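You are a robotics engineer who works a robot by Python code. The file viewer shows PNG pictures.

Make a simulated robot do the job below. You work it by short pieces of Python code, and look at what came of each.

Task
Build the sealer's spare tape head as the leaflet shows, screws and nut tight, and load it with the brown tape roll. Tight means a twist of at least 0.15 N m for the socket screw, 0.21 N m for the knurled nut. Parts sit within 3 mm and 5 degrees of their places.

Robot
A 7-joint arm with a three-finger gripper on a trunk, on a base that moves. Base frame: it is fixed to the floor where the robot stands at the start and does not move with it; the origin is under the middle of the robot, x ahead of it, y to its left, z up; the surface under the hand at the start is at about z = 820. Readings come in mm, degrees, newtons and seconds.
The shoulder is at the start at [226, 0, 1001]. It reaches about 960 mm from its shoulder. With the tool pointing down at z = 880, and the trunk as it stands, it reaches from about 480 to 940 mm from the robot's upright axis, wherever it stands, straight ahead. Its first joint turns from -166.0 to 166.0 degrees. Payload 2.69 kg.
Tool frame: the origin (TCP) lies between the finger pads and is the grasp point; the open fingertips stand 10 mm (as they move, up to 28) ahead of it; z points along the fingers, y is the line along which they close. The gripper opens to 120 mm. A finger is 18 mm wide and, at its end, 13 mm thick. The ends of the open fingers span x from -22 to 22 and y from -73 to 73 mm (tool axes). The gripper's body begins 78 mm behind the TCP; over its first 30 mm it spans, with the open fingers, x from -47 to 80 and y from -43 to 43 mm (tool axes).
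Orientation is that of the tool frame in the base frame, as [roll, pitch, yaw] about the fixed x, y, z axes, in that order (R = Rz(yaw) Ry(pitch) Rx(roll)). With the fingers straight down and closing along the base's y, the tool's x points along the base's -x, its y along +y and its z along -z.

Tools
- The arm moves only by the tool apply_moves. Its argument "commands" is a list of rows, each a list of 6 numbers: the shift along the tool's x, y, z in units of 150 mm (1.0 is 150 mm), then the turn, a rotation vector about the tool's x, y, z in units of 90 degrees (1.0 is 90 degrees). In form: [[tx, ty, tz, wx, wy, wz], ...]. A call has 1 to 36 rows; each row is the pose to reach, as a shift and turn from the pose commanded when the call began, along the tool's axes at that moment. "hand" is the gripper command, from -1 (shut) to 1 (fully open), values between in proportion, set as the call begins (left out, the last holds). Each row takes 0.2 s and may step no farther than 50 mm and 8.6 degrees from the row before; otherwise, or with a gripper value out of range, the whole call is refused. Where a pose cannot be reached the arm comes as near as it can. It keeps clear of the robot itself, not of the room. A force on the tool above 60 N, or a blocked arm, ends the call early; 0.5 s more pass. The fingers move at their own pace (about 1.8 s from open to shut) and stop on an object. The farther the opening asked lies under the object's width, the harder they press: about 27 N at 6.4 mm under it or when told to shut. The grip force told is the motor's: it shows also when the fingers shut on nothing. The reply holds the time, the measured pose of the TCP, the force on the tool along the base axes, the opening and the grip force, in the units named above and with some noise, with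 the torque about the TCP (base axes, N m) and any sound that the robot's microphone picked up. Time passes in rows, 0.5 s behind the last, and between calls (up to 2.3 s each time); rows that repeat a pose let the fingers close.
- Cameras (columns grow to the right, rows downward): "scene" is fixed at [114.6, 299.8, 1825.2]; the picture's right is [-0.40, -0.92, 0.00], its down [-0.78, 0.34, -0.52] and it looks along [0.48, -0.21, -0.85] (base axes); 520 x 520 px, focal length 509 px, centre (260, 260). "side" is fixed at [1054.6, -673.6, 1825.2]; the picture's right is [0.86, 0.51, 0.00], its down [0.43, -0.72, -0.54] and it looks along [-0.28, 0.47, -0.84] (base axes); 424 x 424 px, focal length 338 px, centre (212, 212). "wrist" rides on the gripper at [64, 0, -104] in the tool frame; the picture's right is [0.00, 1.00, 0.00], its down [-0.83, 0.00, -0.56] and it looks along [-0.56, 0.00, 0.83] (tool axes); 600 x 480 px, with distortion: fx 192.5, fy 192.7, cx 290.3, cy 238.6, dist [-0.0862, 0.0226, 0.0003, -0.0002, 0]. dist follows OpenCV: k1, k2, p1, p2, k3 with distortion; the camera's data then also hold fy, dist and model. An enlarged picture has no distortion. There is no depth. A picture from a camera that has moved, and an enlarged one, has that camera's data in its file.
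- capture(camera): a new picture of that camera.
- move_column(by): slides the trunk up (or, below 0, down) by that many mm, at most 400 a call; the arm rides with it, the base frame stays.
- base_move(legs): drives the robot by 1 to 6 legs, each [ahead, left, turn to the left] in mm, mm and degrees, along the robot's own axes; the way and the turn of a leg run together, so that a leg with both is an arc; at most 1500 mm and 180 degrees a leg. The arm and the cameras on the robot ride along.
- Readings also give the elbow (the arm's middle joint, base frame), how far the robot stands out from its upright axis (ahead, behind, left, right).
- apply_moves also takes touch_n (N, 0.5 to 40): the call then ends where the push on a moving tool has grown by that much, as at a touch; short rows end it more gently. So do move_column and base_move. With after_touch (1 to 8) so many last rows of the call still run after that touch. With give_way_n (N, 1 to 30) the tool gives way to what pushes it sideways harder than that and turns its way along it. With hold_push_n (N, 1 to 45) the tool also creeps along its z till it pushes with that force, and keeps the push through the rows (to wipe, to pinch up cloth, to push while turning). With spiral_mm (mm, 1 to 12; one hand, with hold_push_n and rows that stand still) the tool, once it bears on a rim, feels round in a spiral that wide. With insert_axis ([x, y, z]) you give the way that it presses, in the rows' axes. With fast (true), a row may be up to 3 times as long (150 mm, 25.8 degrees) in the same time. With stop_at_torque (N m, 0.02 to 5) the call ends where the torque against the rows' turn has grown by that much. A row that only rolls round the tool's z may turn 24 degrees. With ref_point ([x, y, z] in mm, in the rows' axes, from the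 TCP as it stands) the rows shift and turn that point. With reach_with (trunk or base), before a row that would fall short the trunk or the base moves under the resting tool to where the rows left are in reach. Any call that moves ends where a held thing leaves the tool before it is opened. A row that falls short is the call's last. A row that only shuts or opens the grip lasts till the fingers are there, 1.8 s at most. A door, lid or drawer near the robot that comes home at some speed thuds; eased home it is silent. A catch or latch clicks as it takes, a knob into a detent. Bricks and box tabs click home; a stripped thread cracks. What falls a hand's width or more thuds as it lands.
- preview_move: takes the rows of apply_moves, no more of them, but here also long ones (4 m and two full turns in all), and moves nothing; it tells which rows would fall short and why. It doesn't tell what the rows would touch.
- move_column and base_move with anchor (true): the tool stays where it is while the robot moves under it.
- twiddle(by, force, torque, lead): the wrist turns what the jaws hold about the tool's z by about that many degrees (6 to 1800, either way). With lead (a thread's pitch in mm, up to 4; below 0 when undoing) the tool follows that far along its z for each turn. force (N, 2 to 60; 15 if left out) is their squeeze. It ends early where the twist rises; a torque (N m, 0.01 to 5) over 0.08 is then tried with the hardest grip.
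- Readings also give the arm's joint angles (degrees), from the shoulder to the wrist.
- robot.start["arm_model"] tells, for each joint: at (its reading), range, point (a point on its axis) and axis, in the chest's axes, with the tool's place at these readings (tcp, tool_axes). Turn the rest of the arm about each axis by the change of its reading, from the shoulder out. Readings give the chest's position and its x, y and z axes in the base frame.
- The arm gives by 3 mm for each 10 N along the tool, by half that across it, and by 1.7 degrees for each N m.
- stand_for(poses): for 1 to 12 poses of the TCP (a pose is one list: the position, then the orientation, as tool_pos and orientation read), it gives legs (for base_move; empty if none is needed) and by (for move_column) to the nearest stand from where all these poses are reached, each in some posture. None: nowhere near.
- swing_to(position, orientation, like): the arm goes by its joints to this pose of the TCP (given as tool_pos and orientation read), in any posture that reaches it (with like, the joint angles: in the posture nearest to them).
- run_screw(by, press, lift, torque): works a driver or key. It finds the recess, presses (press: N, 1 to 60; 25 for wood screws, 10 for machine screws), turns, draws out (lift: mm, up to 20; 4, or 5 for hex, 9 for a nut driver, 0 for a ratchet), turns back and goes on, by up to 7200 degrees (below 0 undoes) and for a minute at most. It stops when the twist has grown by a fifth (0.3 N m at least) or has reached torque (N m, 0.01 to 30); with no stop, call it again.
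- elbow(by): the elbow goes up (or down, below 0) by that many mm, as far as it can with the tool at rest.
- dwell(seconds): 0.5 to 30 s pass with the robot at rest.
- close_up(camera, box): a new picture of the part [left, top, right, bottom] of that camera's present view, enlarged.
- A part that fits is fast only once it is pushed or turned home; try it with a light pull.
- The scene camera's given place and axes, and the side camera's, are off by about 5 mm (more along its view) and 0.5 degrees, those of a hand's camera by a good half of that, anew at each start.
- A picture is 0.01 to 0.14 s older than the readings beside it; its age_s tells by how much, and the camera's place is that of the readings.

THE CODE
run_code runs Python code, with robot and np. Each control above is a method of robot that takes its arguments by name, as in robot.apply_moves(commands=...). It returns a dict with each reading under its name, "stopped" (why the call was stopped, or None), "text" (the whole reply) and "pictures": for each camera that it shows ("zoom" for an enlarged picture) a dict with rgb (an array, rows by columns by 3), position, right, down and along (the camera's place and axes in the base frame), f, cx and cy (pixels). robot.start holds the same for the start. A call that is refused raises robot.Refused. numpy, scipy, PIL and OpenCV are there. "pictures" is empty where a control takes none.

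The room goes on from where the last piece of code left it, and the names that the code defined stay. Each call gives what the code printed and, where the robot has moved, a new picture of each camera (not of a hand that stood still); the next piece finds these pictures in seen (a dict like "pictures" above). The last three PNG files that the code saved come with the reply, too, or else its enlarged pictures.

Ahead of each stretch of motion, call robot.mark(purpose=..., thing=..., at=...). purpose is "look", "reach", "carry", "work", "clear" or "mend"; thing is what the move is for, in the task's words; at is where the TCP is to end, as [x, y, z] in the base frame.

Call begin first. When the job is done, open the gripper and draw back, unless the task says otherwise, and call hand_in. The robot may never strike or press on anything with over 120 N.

Request:
begin()

```text
The code runs in /workdir/runs/start0.
time_s: 0.0
tool_pos: [591.2, -227.2, 999.4]
orientation: [180.0, -0.1, 180.0]
contact_force: [0.4, 0.2, -0.3]
wrist_torque: [-0.01, 0.03, 0.01]
grip_width: 120.2
grip_force: 0.1
joint angles: [-26.1, 110.6, 69.2, 105.9, 63.9, 103.0, 93.3]
elbow: [540.4, 117.6, 1140.8]
trunk travel left (down, up): [-578.0, 35.0]
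robot x, y, heading: [3.5, -4.4, -0.0]
stands out: [640.0, 306.0, 306.0, 310.0]
chest position: [126.4, 0.0, 1001.8]
chest axes: [[1.0, 0.0, 0.0], [0.0, 1.0, 0.0], [0.0, 0.0, 1.0]]
at 0 s; pictures: scene, wrist, side
```

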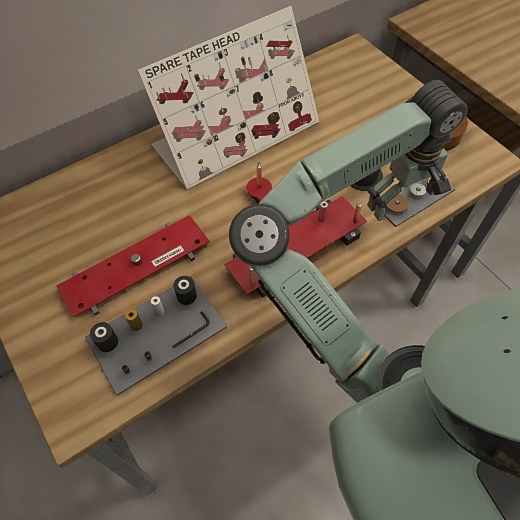

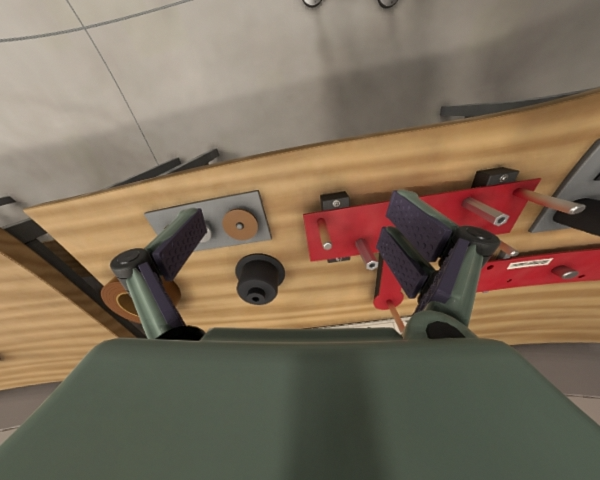

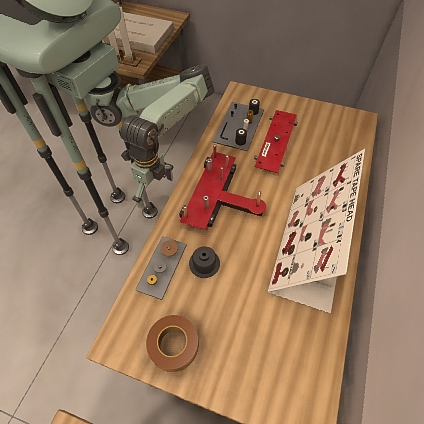

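```python
from PIL import Image
import numpy as np
print(robot.start.keys())
print(robot.start['arm_model'])
def save(p,name,scale=1):
    im=Image.fromarray(np.asarray(p['rgb']).astype(np.uint8))
    if scale!=1: im=im.resize((int(im.width*scale),int(im.height*scale)),Image.LANCZOS)
    im.save(name)
r=robot.close_up(camera='scene',box=[130,0,330,200])
p=r['pictures']['zoom']; print({k:v for k,v in p.items() if k!='rgb'},p['rgb'].shape); print(r['text'])
save(p,'a.png')
```

```text
dict_keys(['stopped', 'text', 'time_s', 'tool_pos', 'orientation', 'contact_force', 'wrist_torque', 'grip_width', 'grip_force', 'joint angles', 'elbow', 'trunk travel left (down, up)', 'robot x, y, heading', 'stands out', 'chest position', 'chest axes', 'pictures', 'arm_model'])
{'at': [-26.08, 110.58, 69.16, 105.89, 63.87, 102.95, 93.34], 'range': [[-164.0, 164.0], [-66.0, 124.0], [-147.0, 147.0], [2.0, 147.0], [-164.0, 164.0], [-115.0, 115.0], [-172.0, 172.0]], 'point': [[100.0, 0.0, 100.0], [100.0, 0.0, 0.0], [190.8, 44.4, 38.0], [413.2, 116.6, 138.3], [451.2, 9.9, 179.3], [465.1, -228.3, 234.1], [465.1, -228.3, 164.1]], 'axis': [[0.0, 0.0, -1.0], [0.4396, -0.8982, 0.0], [0.8408, 0.4116, 0.3516], [0.4515, -0.1751, -0.8749], [0.0569, -0.9729, 0.2241], [0.9983, 0.0584, 0.0001], [0.0001, 0.0, -1.0]], 'slides': [False, False, False, False, False, False, False], 'tcp': [465.1, -228.3, -1.3], 'tool_axes': [[-1.0, 0.0, -0.0001], [0.0, 1.0, 0.0], [0.0001, 0.0, -1.0]]}
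{'position': array([ 114.6,  299.8, 1825.2]), 'right': array([-0.4025, -0.9154,  0.    ]), 'down': array([-0.7803,  0.3431, -0.5229]), 'along': array([ 0.4786, -0.2104, -0.8524]), 'f': 1322.4, 'cx': 338.0, 'cy': 676.0, 'age_s': 0.071} (520, 520, 3)
2.60 times; it has an f, cx and cy of its own
at 0 s; pictures: a.png
```

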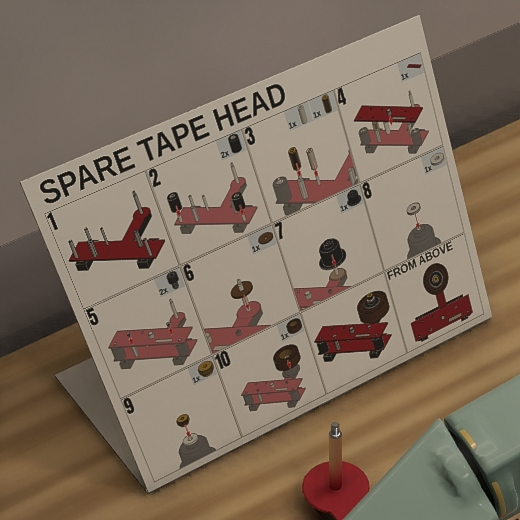

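```python
def zoom(cam,box,name=None,scale=1):
    r=robot.close_up(camera=cam,box=list(box)); p=r['pictures']['zoom']
    if name: save(p,name,scale)
    return p
zoom('scene',[140,55,226,141],'a.png',2)
zoom('scene',[215,15,301,101],'b.png',2)
zoom('scene',[165,105,251,191],'c.png',2)
```

```text
at 0 s; pictures: a.png, b.png, c.png
```

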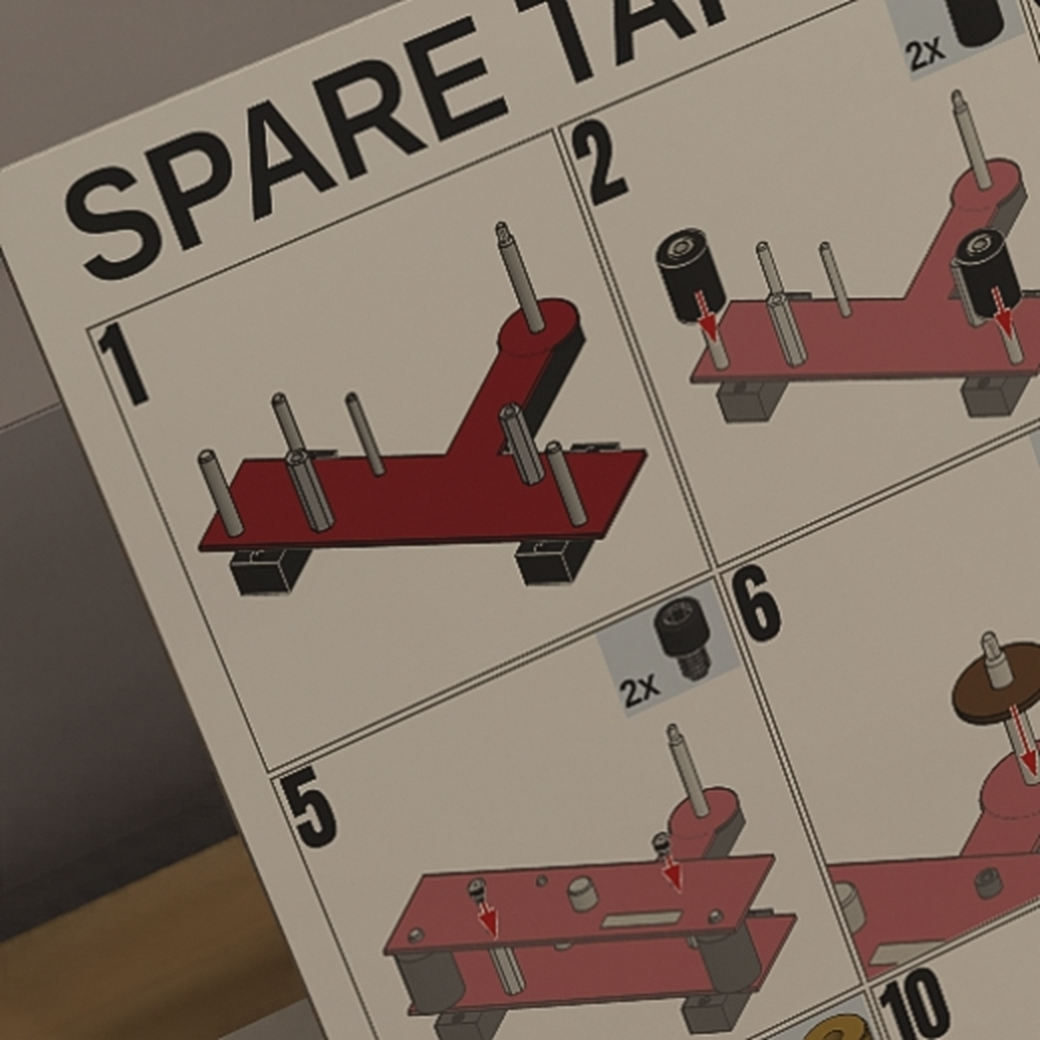

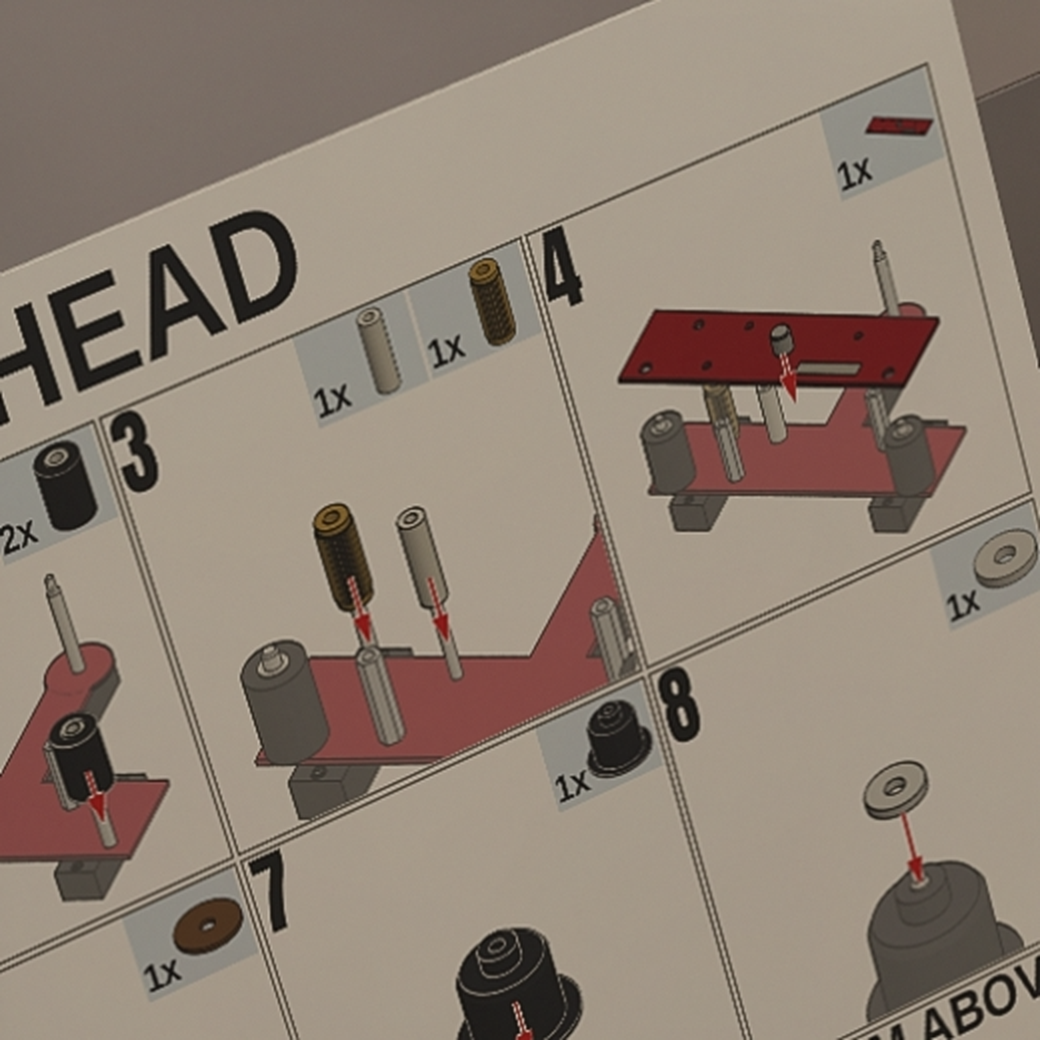

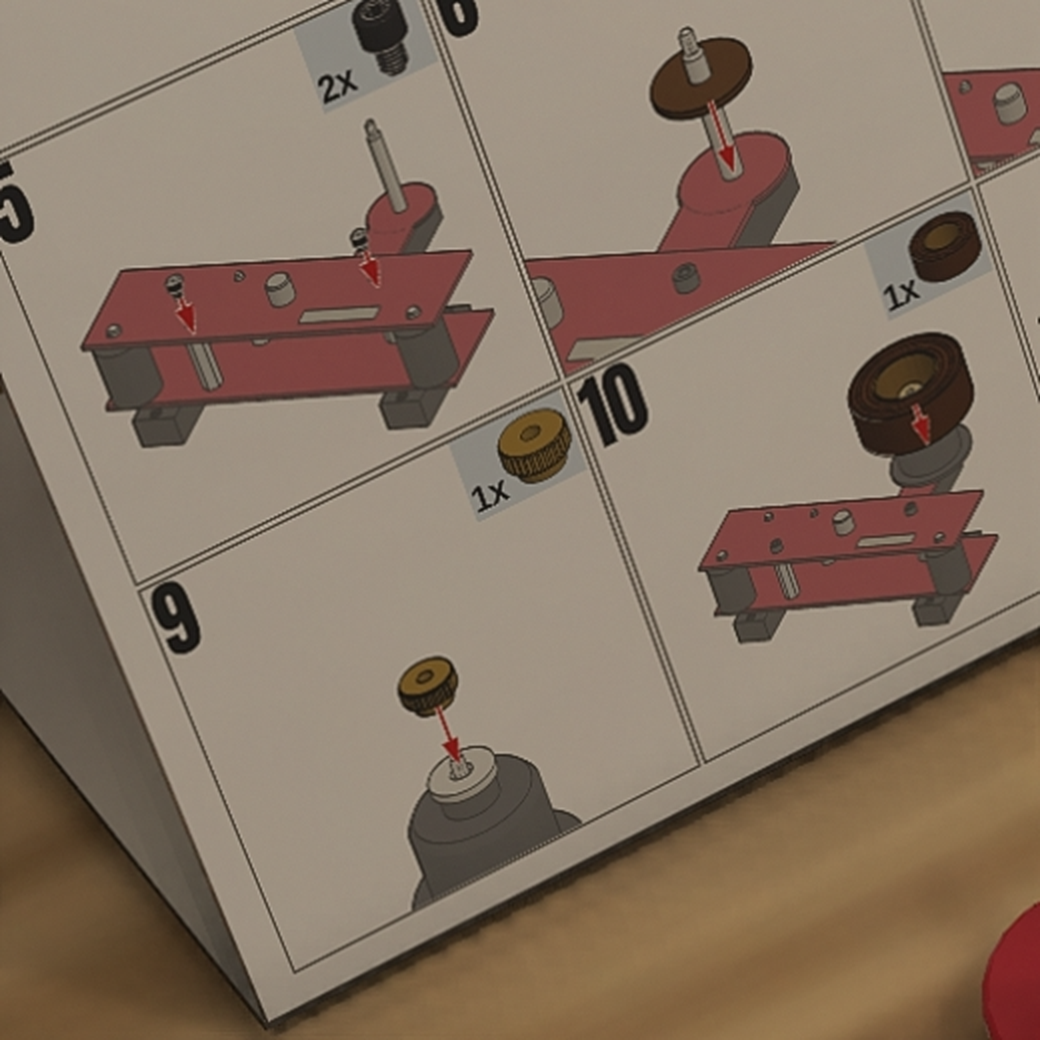

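```python
zoom('scene',[235,65,321,151],'a.png',2)
zoom('scene',[75,265,235,405],'b.png',2)
zoom('scene',[50,190,220,330],'c.png',2)
```

```text
at 0 s; pictures: a.png, b.png, c.png
```

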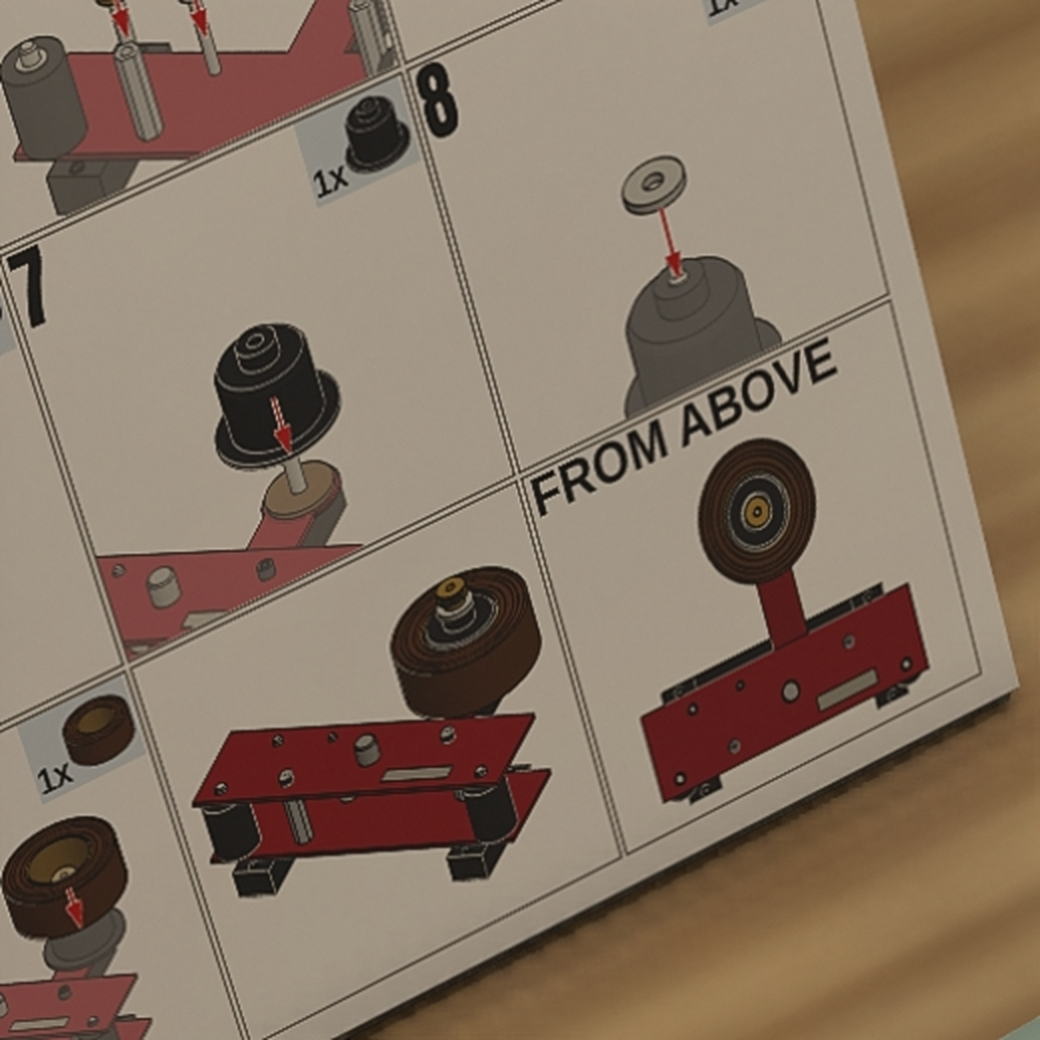

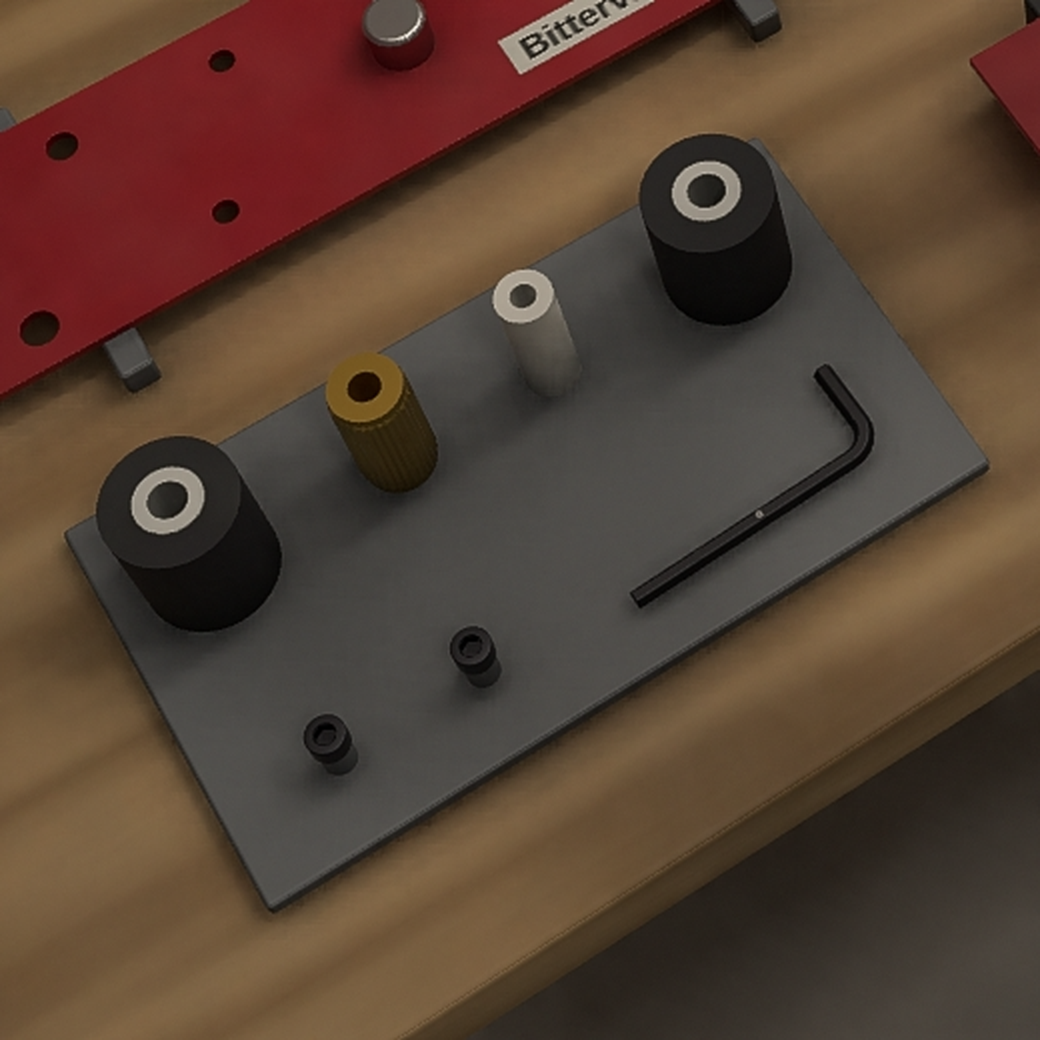

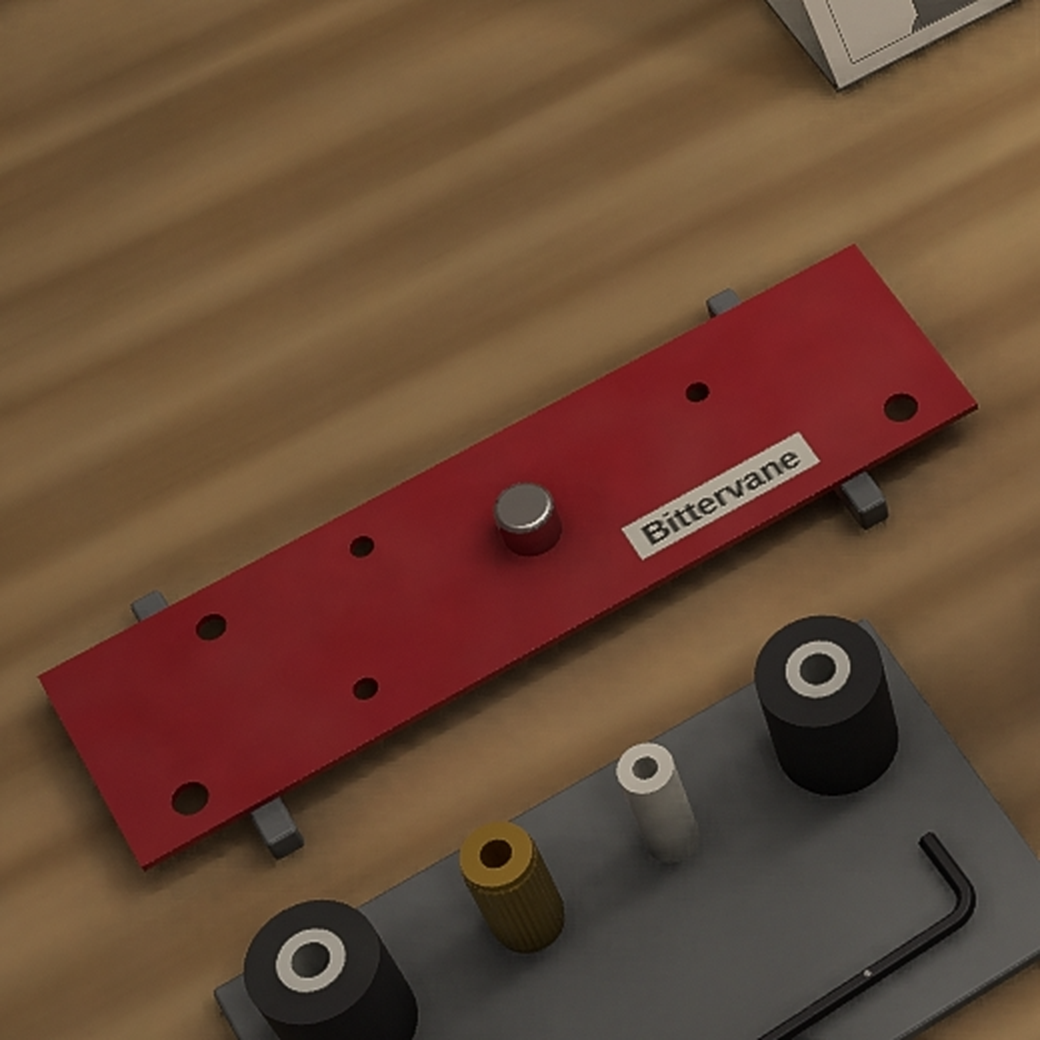

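```python
zoom('side',[170,135,280,245],'a.png',2.4)
zoom('side',[125,225,235,335],'b.png',2.4)
zoom('side',[205,85,305,185],'c.png',2.4)
```

```text
at 0 s; pictures: a.png, b.png, c.png
```

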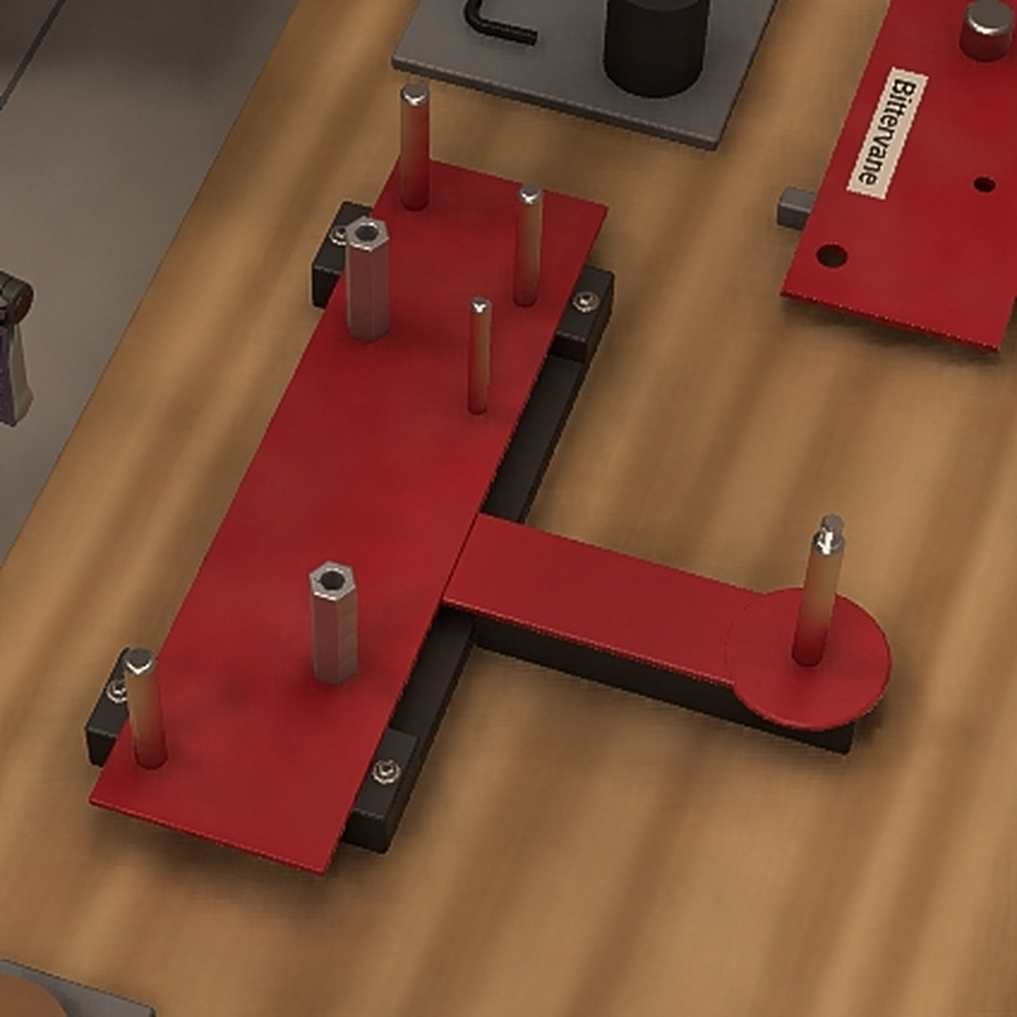

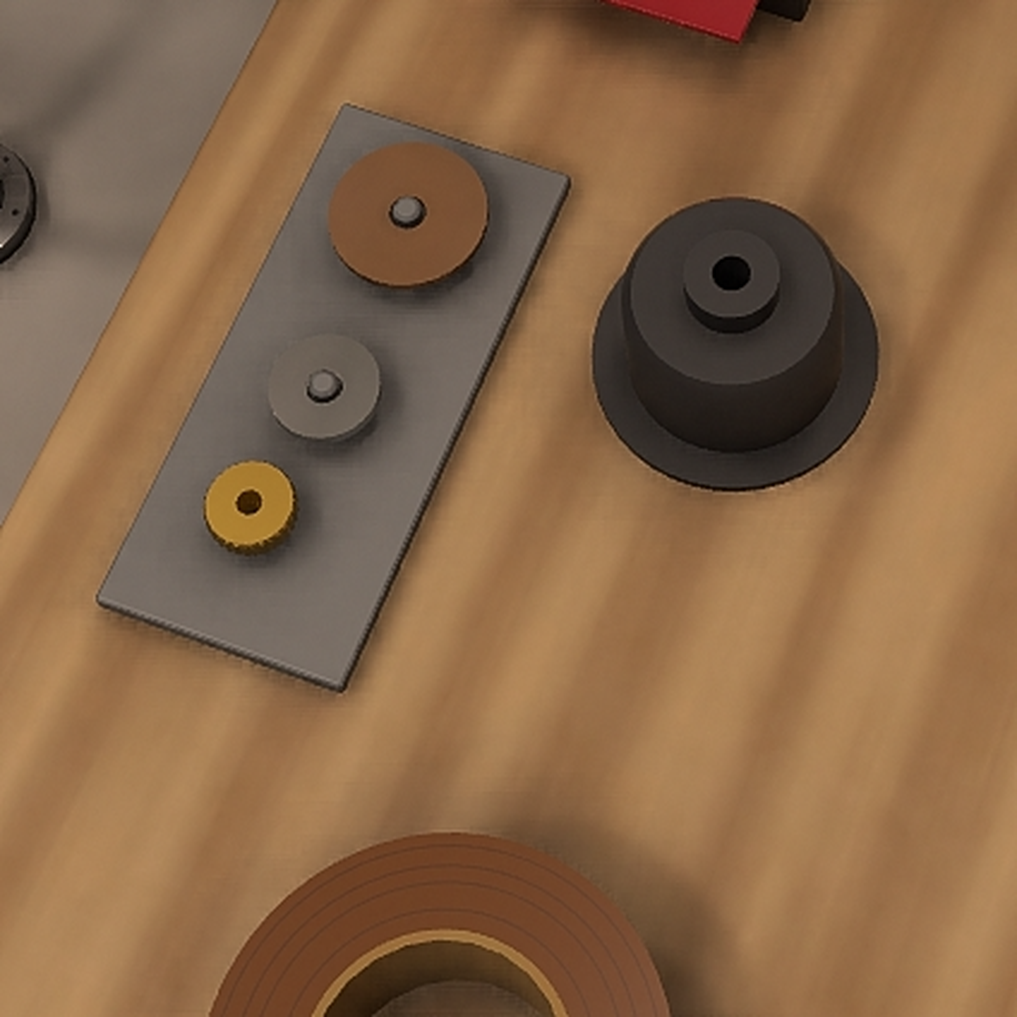

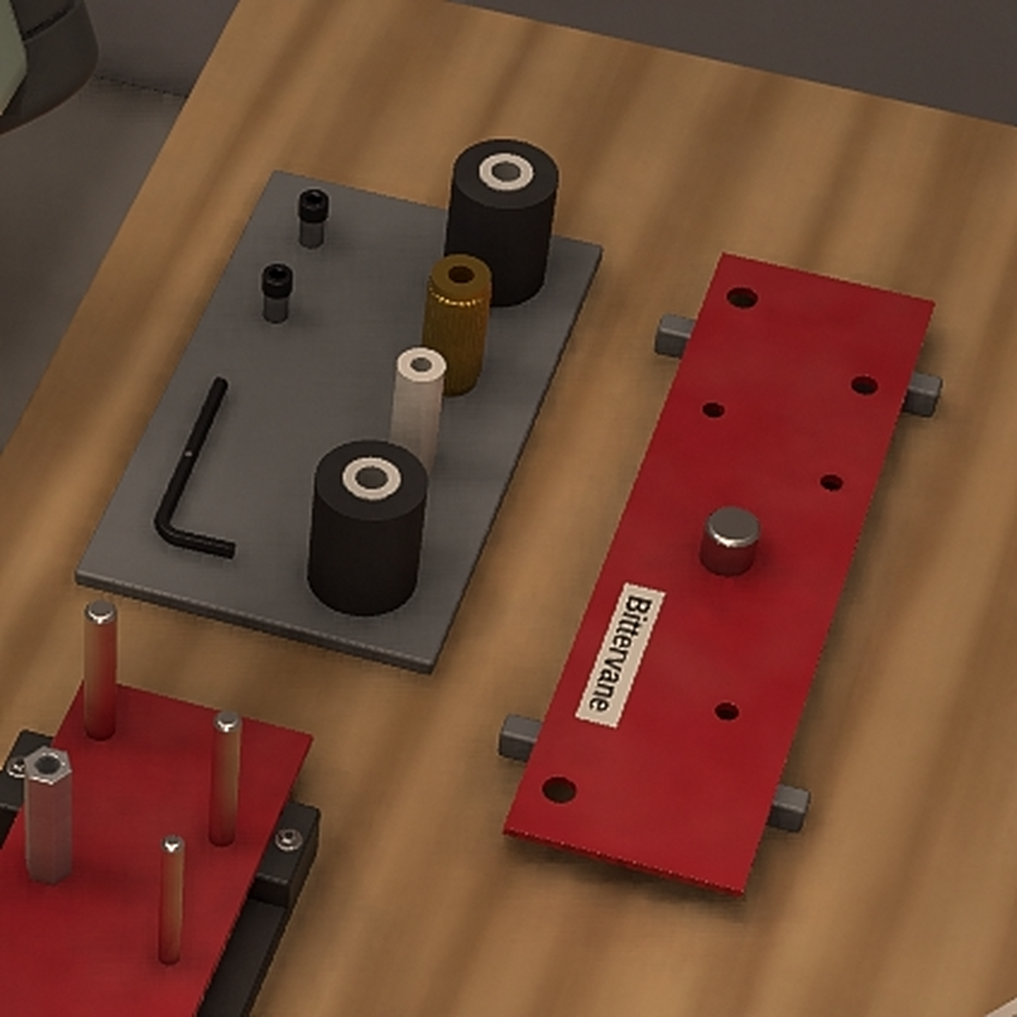

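```python
p=zoom('wrist',[140,170,300,320],'a.png',2);print(p['rgb'].shape)
zoom('wrist',[290,160,450,320],'b.png',2)
zoom('scene',[305,110,475,270],'c.png',2)
```

```text
(479, 600, 3)
at 0 s; pictures: a.png, b.png, c.png
```

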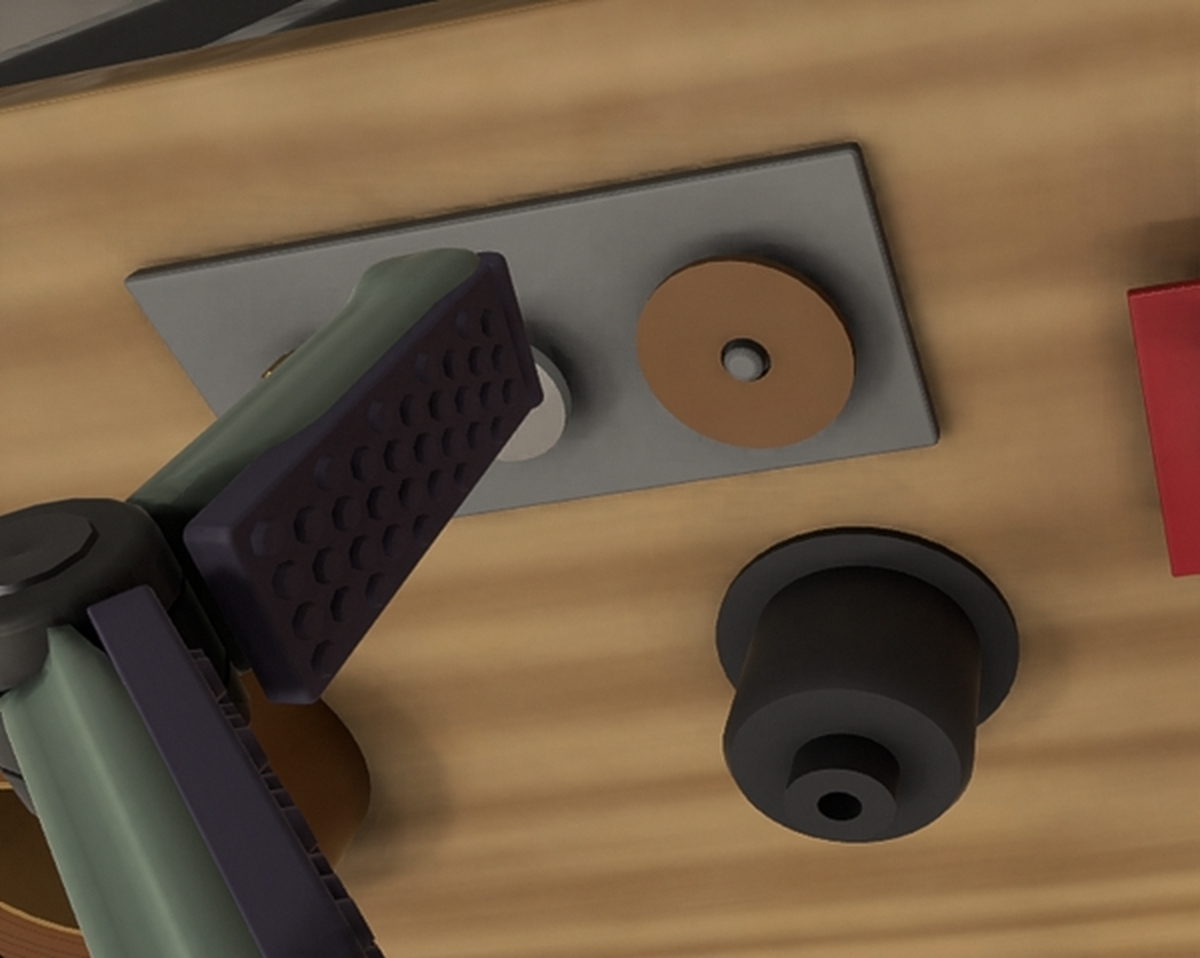

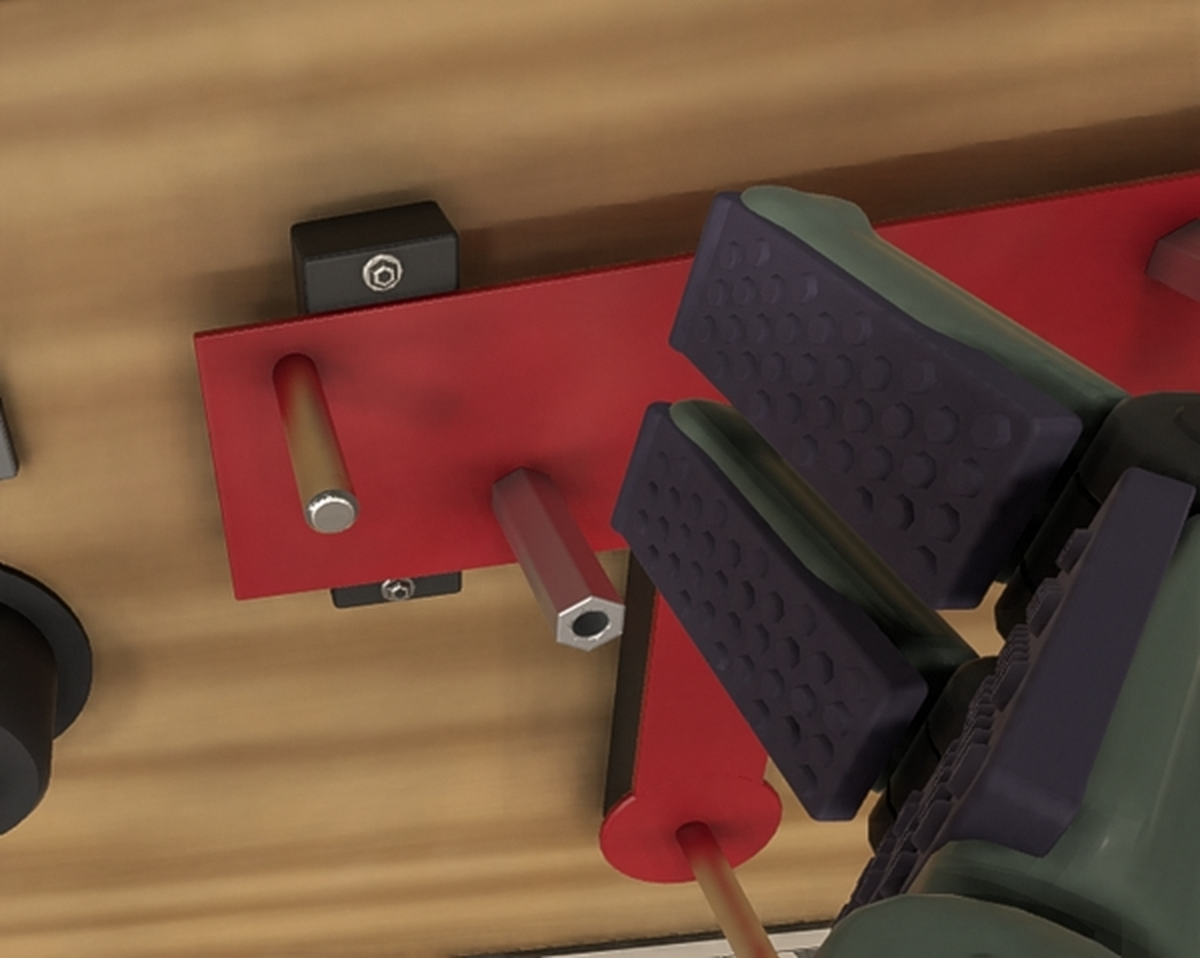

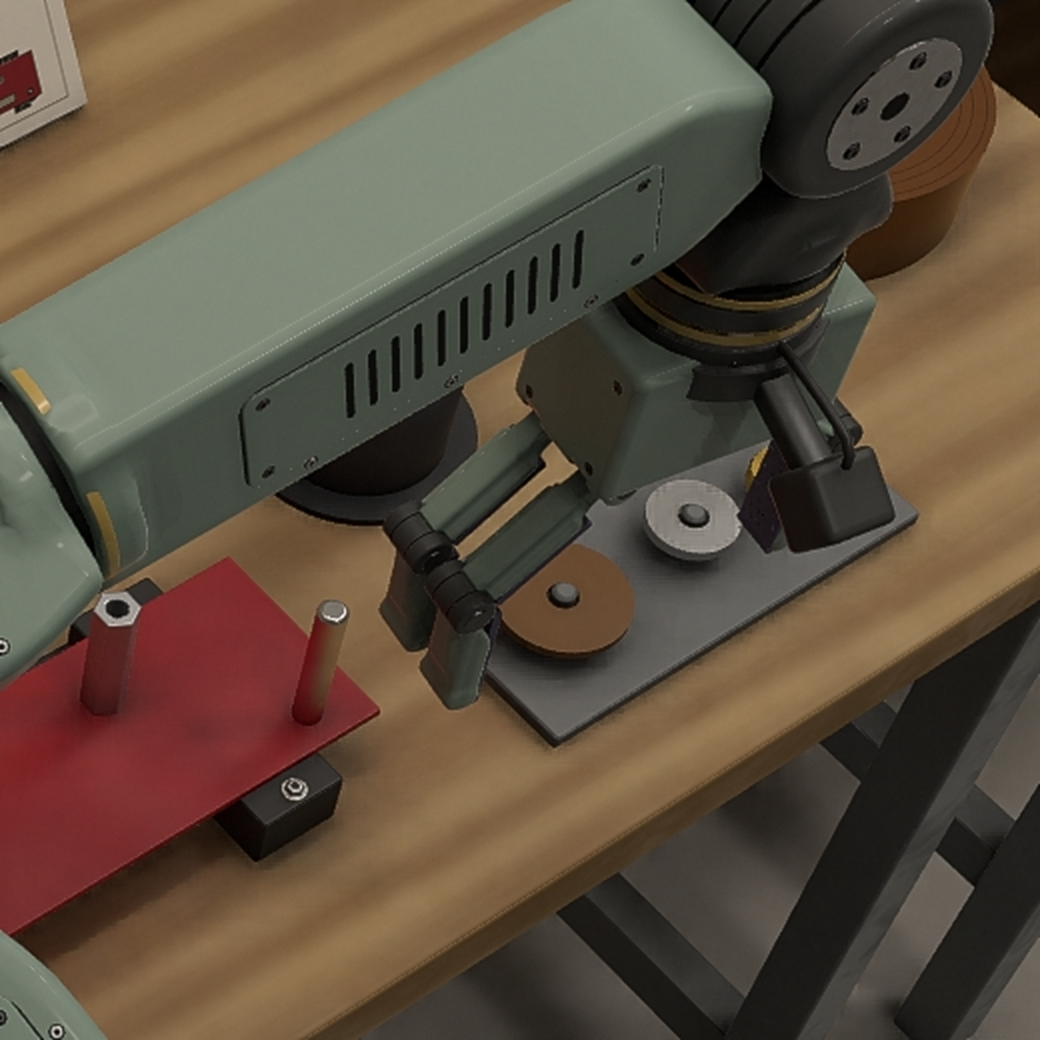

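```python
from scipy.spatial.transform import Rotation as Rot
from scipy.optimize import least_squares
import cv2, pickle, time
np.set_printoptions(precision=2,suppress=True,linewidth=150)
def ray(p,u,v):
    d=p['right']*(u-p['cx'])/p['f']+p['down']*(v-p['cy'])/p['f']+p['along']
    return np.array(p['position'],float),d/np.linalg.norm(d)
def proj(p,X):
    X=np.asarray(X,float)-p['position']
    z=X@p['along']
    return np.stack([p['cx']+p['f']*(X@p['right'])/z,p['cy']+p['f']*(X@p['down'])/z],-1)
def tri(rays):
    A=np.zeros((3,3));b=np.zeros(3)
    for o,d in rays:
        M=np.eye(3)-np.outer(d,d);A+=M;b+=M@o
    X=np.linalg.solve(A,b)
    return X,[float(np.linalg.norm(np.cross(X-o,d))) for o,d in rays]
def onz(p,u,v,z):
    o,d=ray(p,u,v);return o+d*(z-o[2])/d[2]
ZS={}
ZS['sc_tray']=(zoom('scene',[75,265,235,405]),2)
ZS['sc_cov']=(zoom('scene',[50,190,220,330]),2)
ZS['sc_r']=(zoom('scene',[305,110,475,270]),2)
ZS['sc_leaf']=(zoom('scene',[130,0,330,200]),1)
ZS['si_fr']=(zoom('side',[170,135,280,245]),2.4)
ZS['si_r']=(zoom('side',[125,225,235,335]),2.4)
ZS['si_tray']=(zoom('side',[205,85,305,185]),2.4)
ZS['w_a']=(zoom('wrist',[140,170,300,320]),2)
ZS['w_b']=(zoom('wrist',[290,160,450,320]),2)
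picks={
'R1':[('sc_tray',168,499),('si_tray',506,171)],
'R2':[('sc_tray',706,190),('si_tray',371,478)],
'B':[('sc_tray',365,385),('si_tray',461,274)],
'W':[('sc_tray',523,295),('si_tray',421,364)],
'S1':[('sc_tray',325,734),('si_tray',313,200)],
'S2':[('sc_tray',471,646),('si_tray',277,274)],
'knob':[('sc_cov',524,506),('si_tray',733,523)],
'cP1':[('sc_cov',190,798),('si_tray',742,298)],
'cP2':[('sc_cov',211,627),('si_tray',864,385)],
'cP3':[('sc_cov',362,546),('si_tray',831,482)],
'cH1':[('sc_cov',365,688),('si_tray',713,410)],
'cH2':[('sc_cov',697,392),('si_tray',727,711)],
'cP4':[('sc_cov',901,407),('si_tray',559,789)],
'cc1':[('sc_cov',143,866),('si_tray',723,253)],
'cc2':[('sc_cov',39,677),('si_tray',935,301)],
'cc3':[('sc_cov',854,244),('si_tray',744,891)],
'cc4':[('sc_cov',977,404),('si_tray',503,829)],
'P4':[('sc_r',333,611),('si_fr',139,660),('w_b',331,511)],
'H2':[('sc_r',118,608),('si_fr',332,580),('w_b',590,623)],
'fc4':[('sc_r',379,711),('si_fr',90,799),('w_b',195,337)],
'fc3':[('sc_r',229,557),('si_fr',325,871),('w_b',236,600)],
'fw':[('sc_r',564,593),('si_r',407,209),('w_a',743,363)],
'sw':[('sc_r',693,513),('si_r',323,383)],
'hub':[('si_r',731,273),('w_a',839,805)],
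'SP':[('sc_leaf',336,426),('si_fr',832,522)],
'bolt':[('sc_r',294,788),('si_fr',118,688),('w_b',382,272)],
'tray_c1':[('sc_tray',272,905),('si_tray',274,171)],
'tray_c2':[('sc_tray',988,463),('si_tray',77,572)],
'tray2_c':[('sc_r',555,739),('si_r',344,104),('w_a',858,150)],
}
X0={}
for k,l in picks.items():
    X,e=tri([ray(ZS[n][0],u/ZS[n][1],v/ZS[n][1]) for n,u,v in l]);X0[k]=X
    print(k,X,np.array(e))
for n in ['w_a']: print({k:v for k,v in ZS[n][0].items() if k!='rgb'})
print({k:v for k,v in robot.start['pictures']['wrist'].items() if k!='rgb'})
zoom('side',[130,300,220,390],'a.png',2)
zoom('scene',[215,150,325,300],'b.png',2)
zoom('wrist',[440,130,600,300],'c.png',2)
```

```text
R1 [618.81 426.23 879.03] [0.98 0.98]
R2 [654.51 238.09 879.62] [1.12 1.12]
B [631.59 359.62 879.62] [0.93 0.93]
W [641.88 304.41 879.71] [0.98 0.98]
S1 [540.71 406.27 845.66] [0.93 0.93]
S2 [549.96 356.8  846.16] [0.78 0.78]
knob [777.65 312.99 853.44] [0.62 0.62]
cP1 [720.42 456.01 834.29] [0.96 0.96]
cP2 [785.98 432.71 834.66] [0.86 0.86]
cP3 [797.15 373.11 835.2 ] [0.9 0.9]
cH1 [738.4  387.66 834.68] [1.04 1.04]
cH2 [812.69 237.86 835.51] [0.82 0.82]
cP4 [774.47 168.85 836.08] [0.76 0.76]
cc1 [701.42 477.57 833.99] [0.55 0.55]
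cc2 [791.18 495.04 834.26] [0.43 0.43]
cc3 [855.27 159.31 835.25] [0.61 0.61]
cc4 [764.78 141.53 834.83] [0.92 0.92]
P4 [ 667.35 -186.69  912.6 ] [3.05 2.54 4.36]
H2 [ 705.12 -118.49  905.77] [2.65 2.7  4.15]
fc4 [ 657.76 -213.28  847.92] [2.93 2.34 4.39]
fc3 [ 747.78 -196.37  848.03] [2.94 1.83 4.04]
fw [ 681.33 -312.28  841.91] [3.54 1.48 4.31]
sw [ 695.7  -383.49  845.52] [0.49 0.49]
hub [ 803.24 -291.02  881.02] [2.18 2.18]
SP [856.66 -25.24 932.08] [0.79 0.79]
bolt [ 639.52 -166.56  847.53] [2.51 2.81 4.27]
tray_c1 [504.73 438.87 823.04] [0.46 0.46]
tray_c2 [553.17 184.06 823.6 ] [0.02 0.02]
tray2_c [ 630.38 -281.22  824.65] [3.8  2.45 5.26]
{'position': array([ 527.6, -228.9, 1102.3]), 'right': array([-0.01,  1.  , -0.  ]), 'down': array([0.83, 0.01, 0.56]), 'along': array([ 0.56,  0.  , -0.83]), 'f': 579.9, 'cx': 525.3, 'cy': 218.8, 'age_s': 0.013}
{'position': array([ 527.6, -228.9, 1102.3]), 'right': array([-0.01,  1.  , -0.  ]), 'down': array([0.83, 0.01, 0.56]), 'along': array([ 0.56,  0.  , -0.83]), 'f': 192.5, 'cx': 290.3, 'cy': 238.6, 'fy': 192.7, 'dist': array([-0.09,  0.02,  0.  , -0.  ,  0.  ]), 'model': 'radial', 'age_s': 0.013}
at 0 s; pictures: a.png, b.png, c.png
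```

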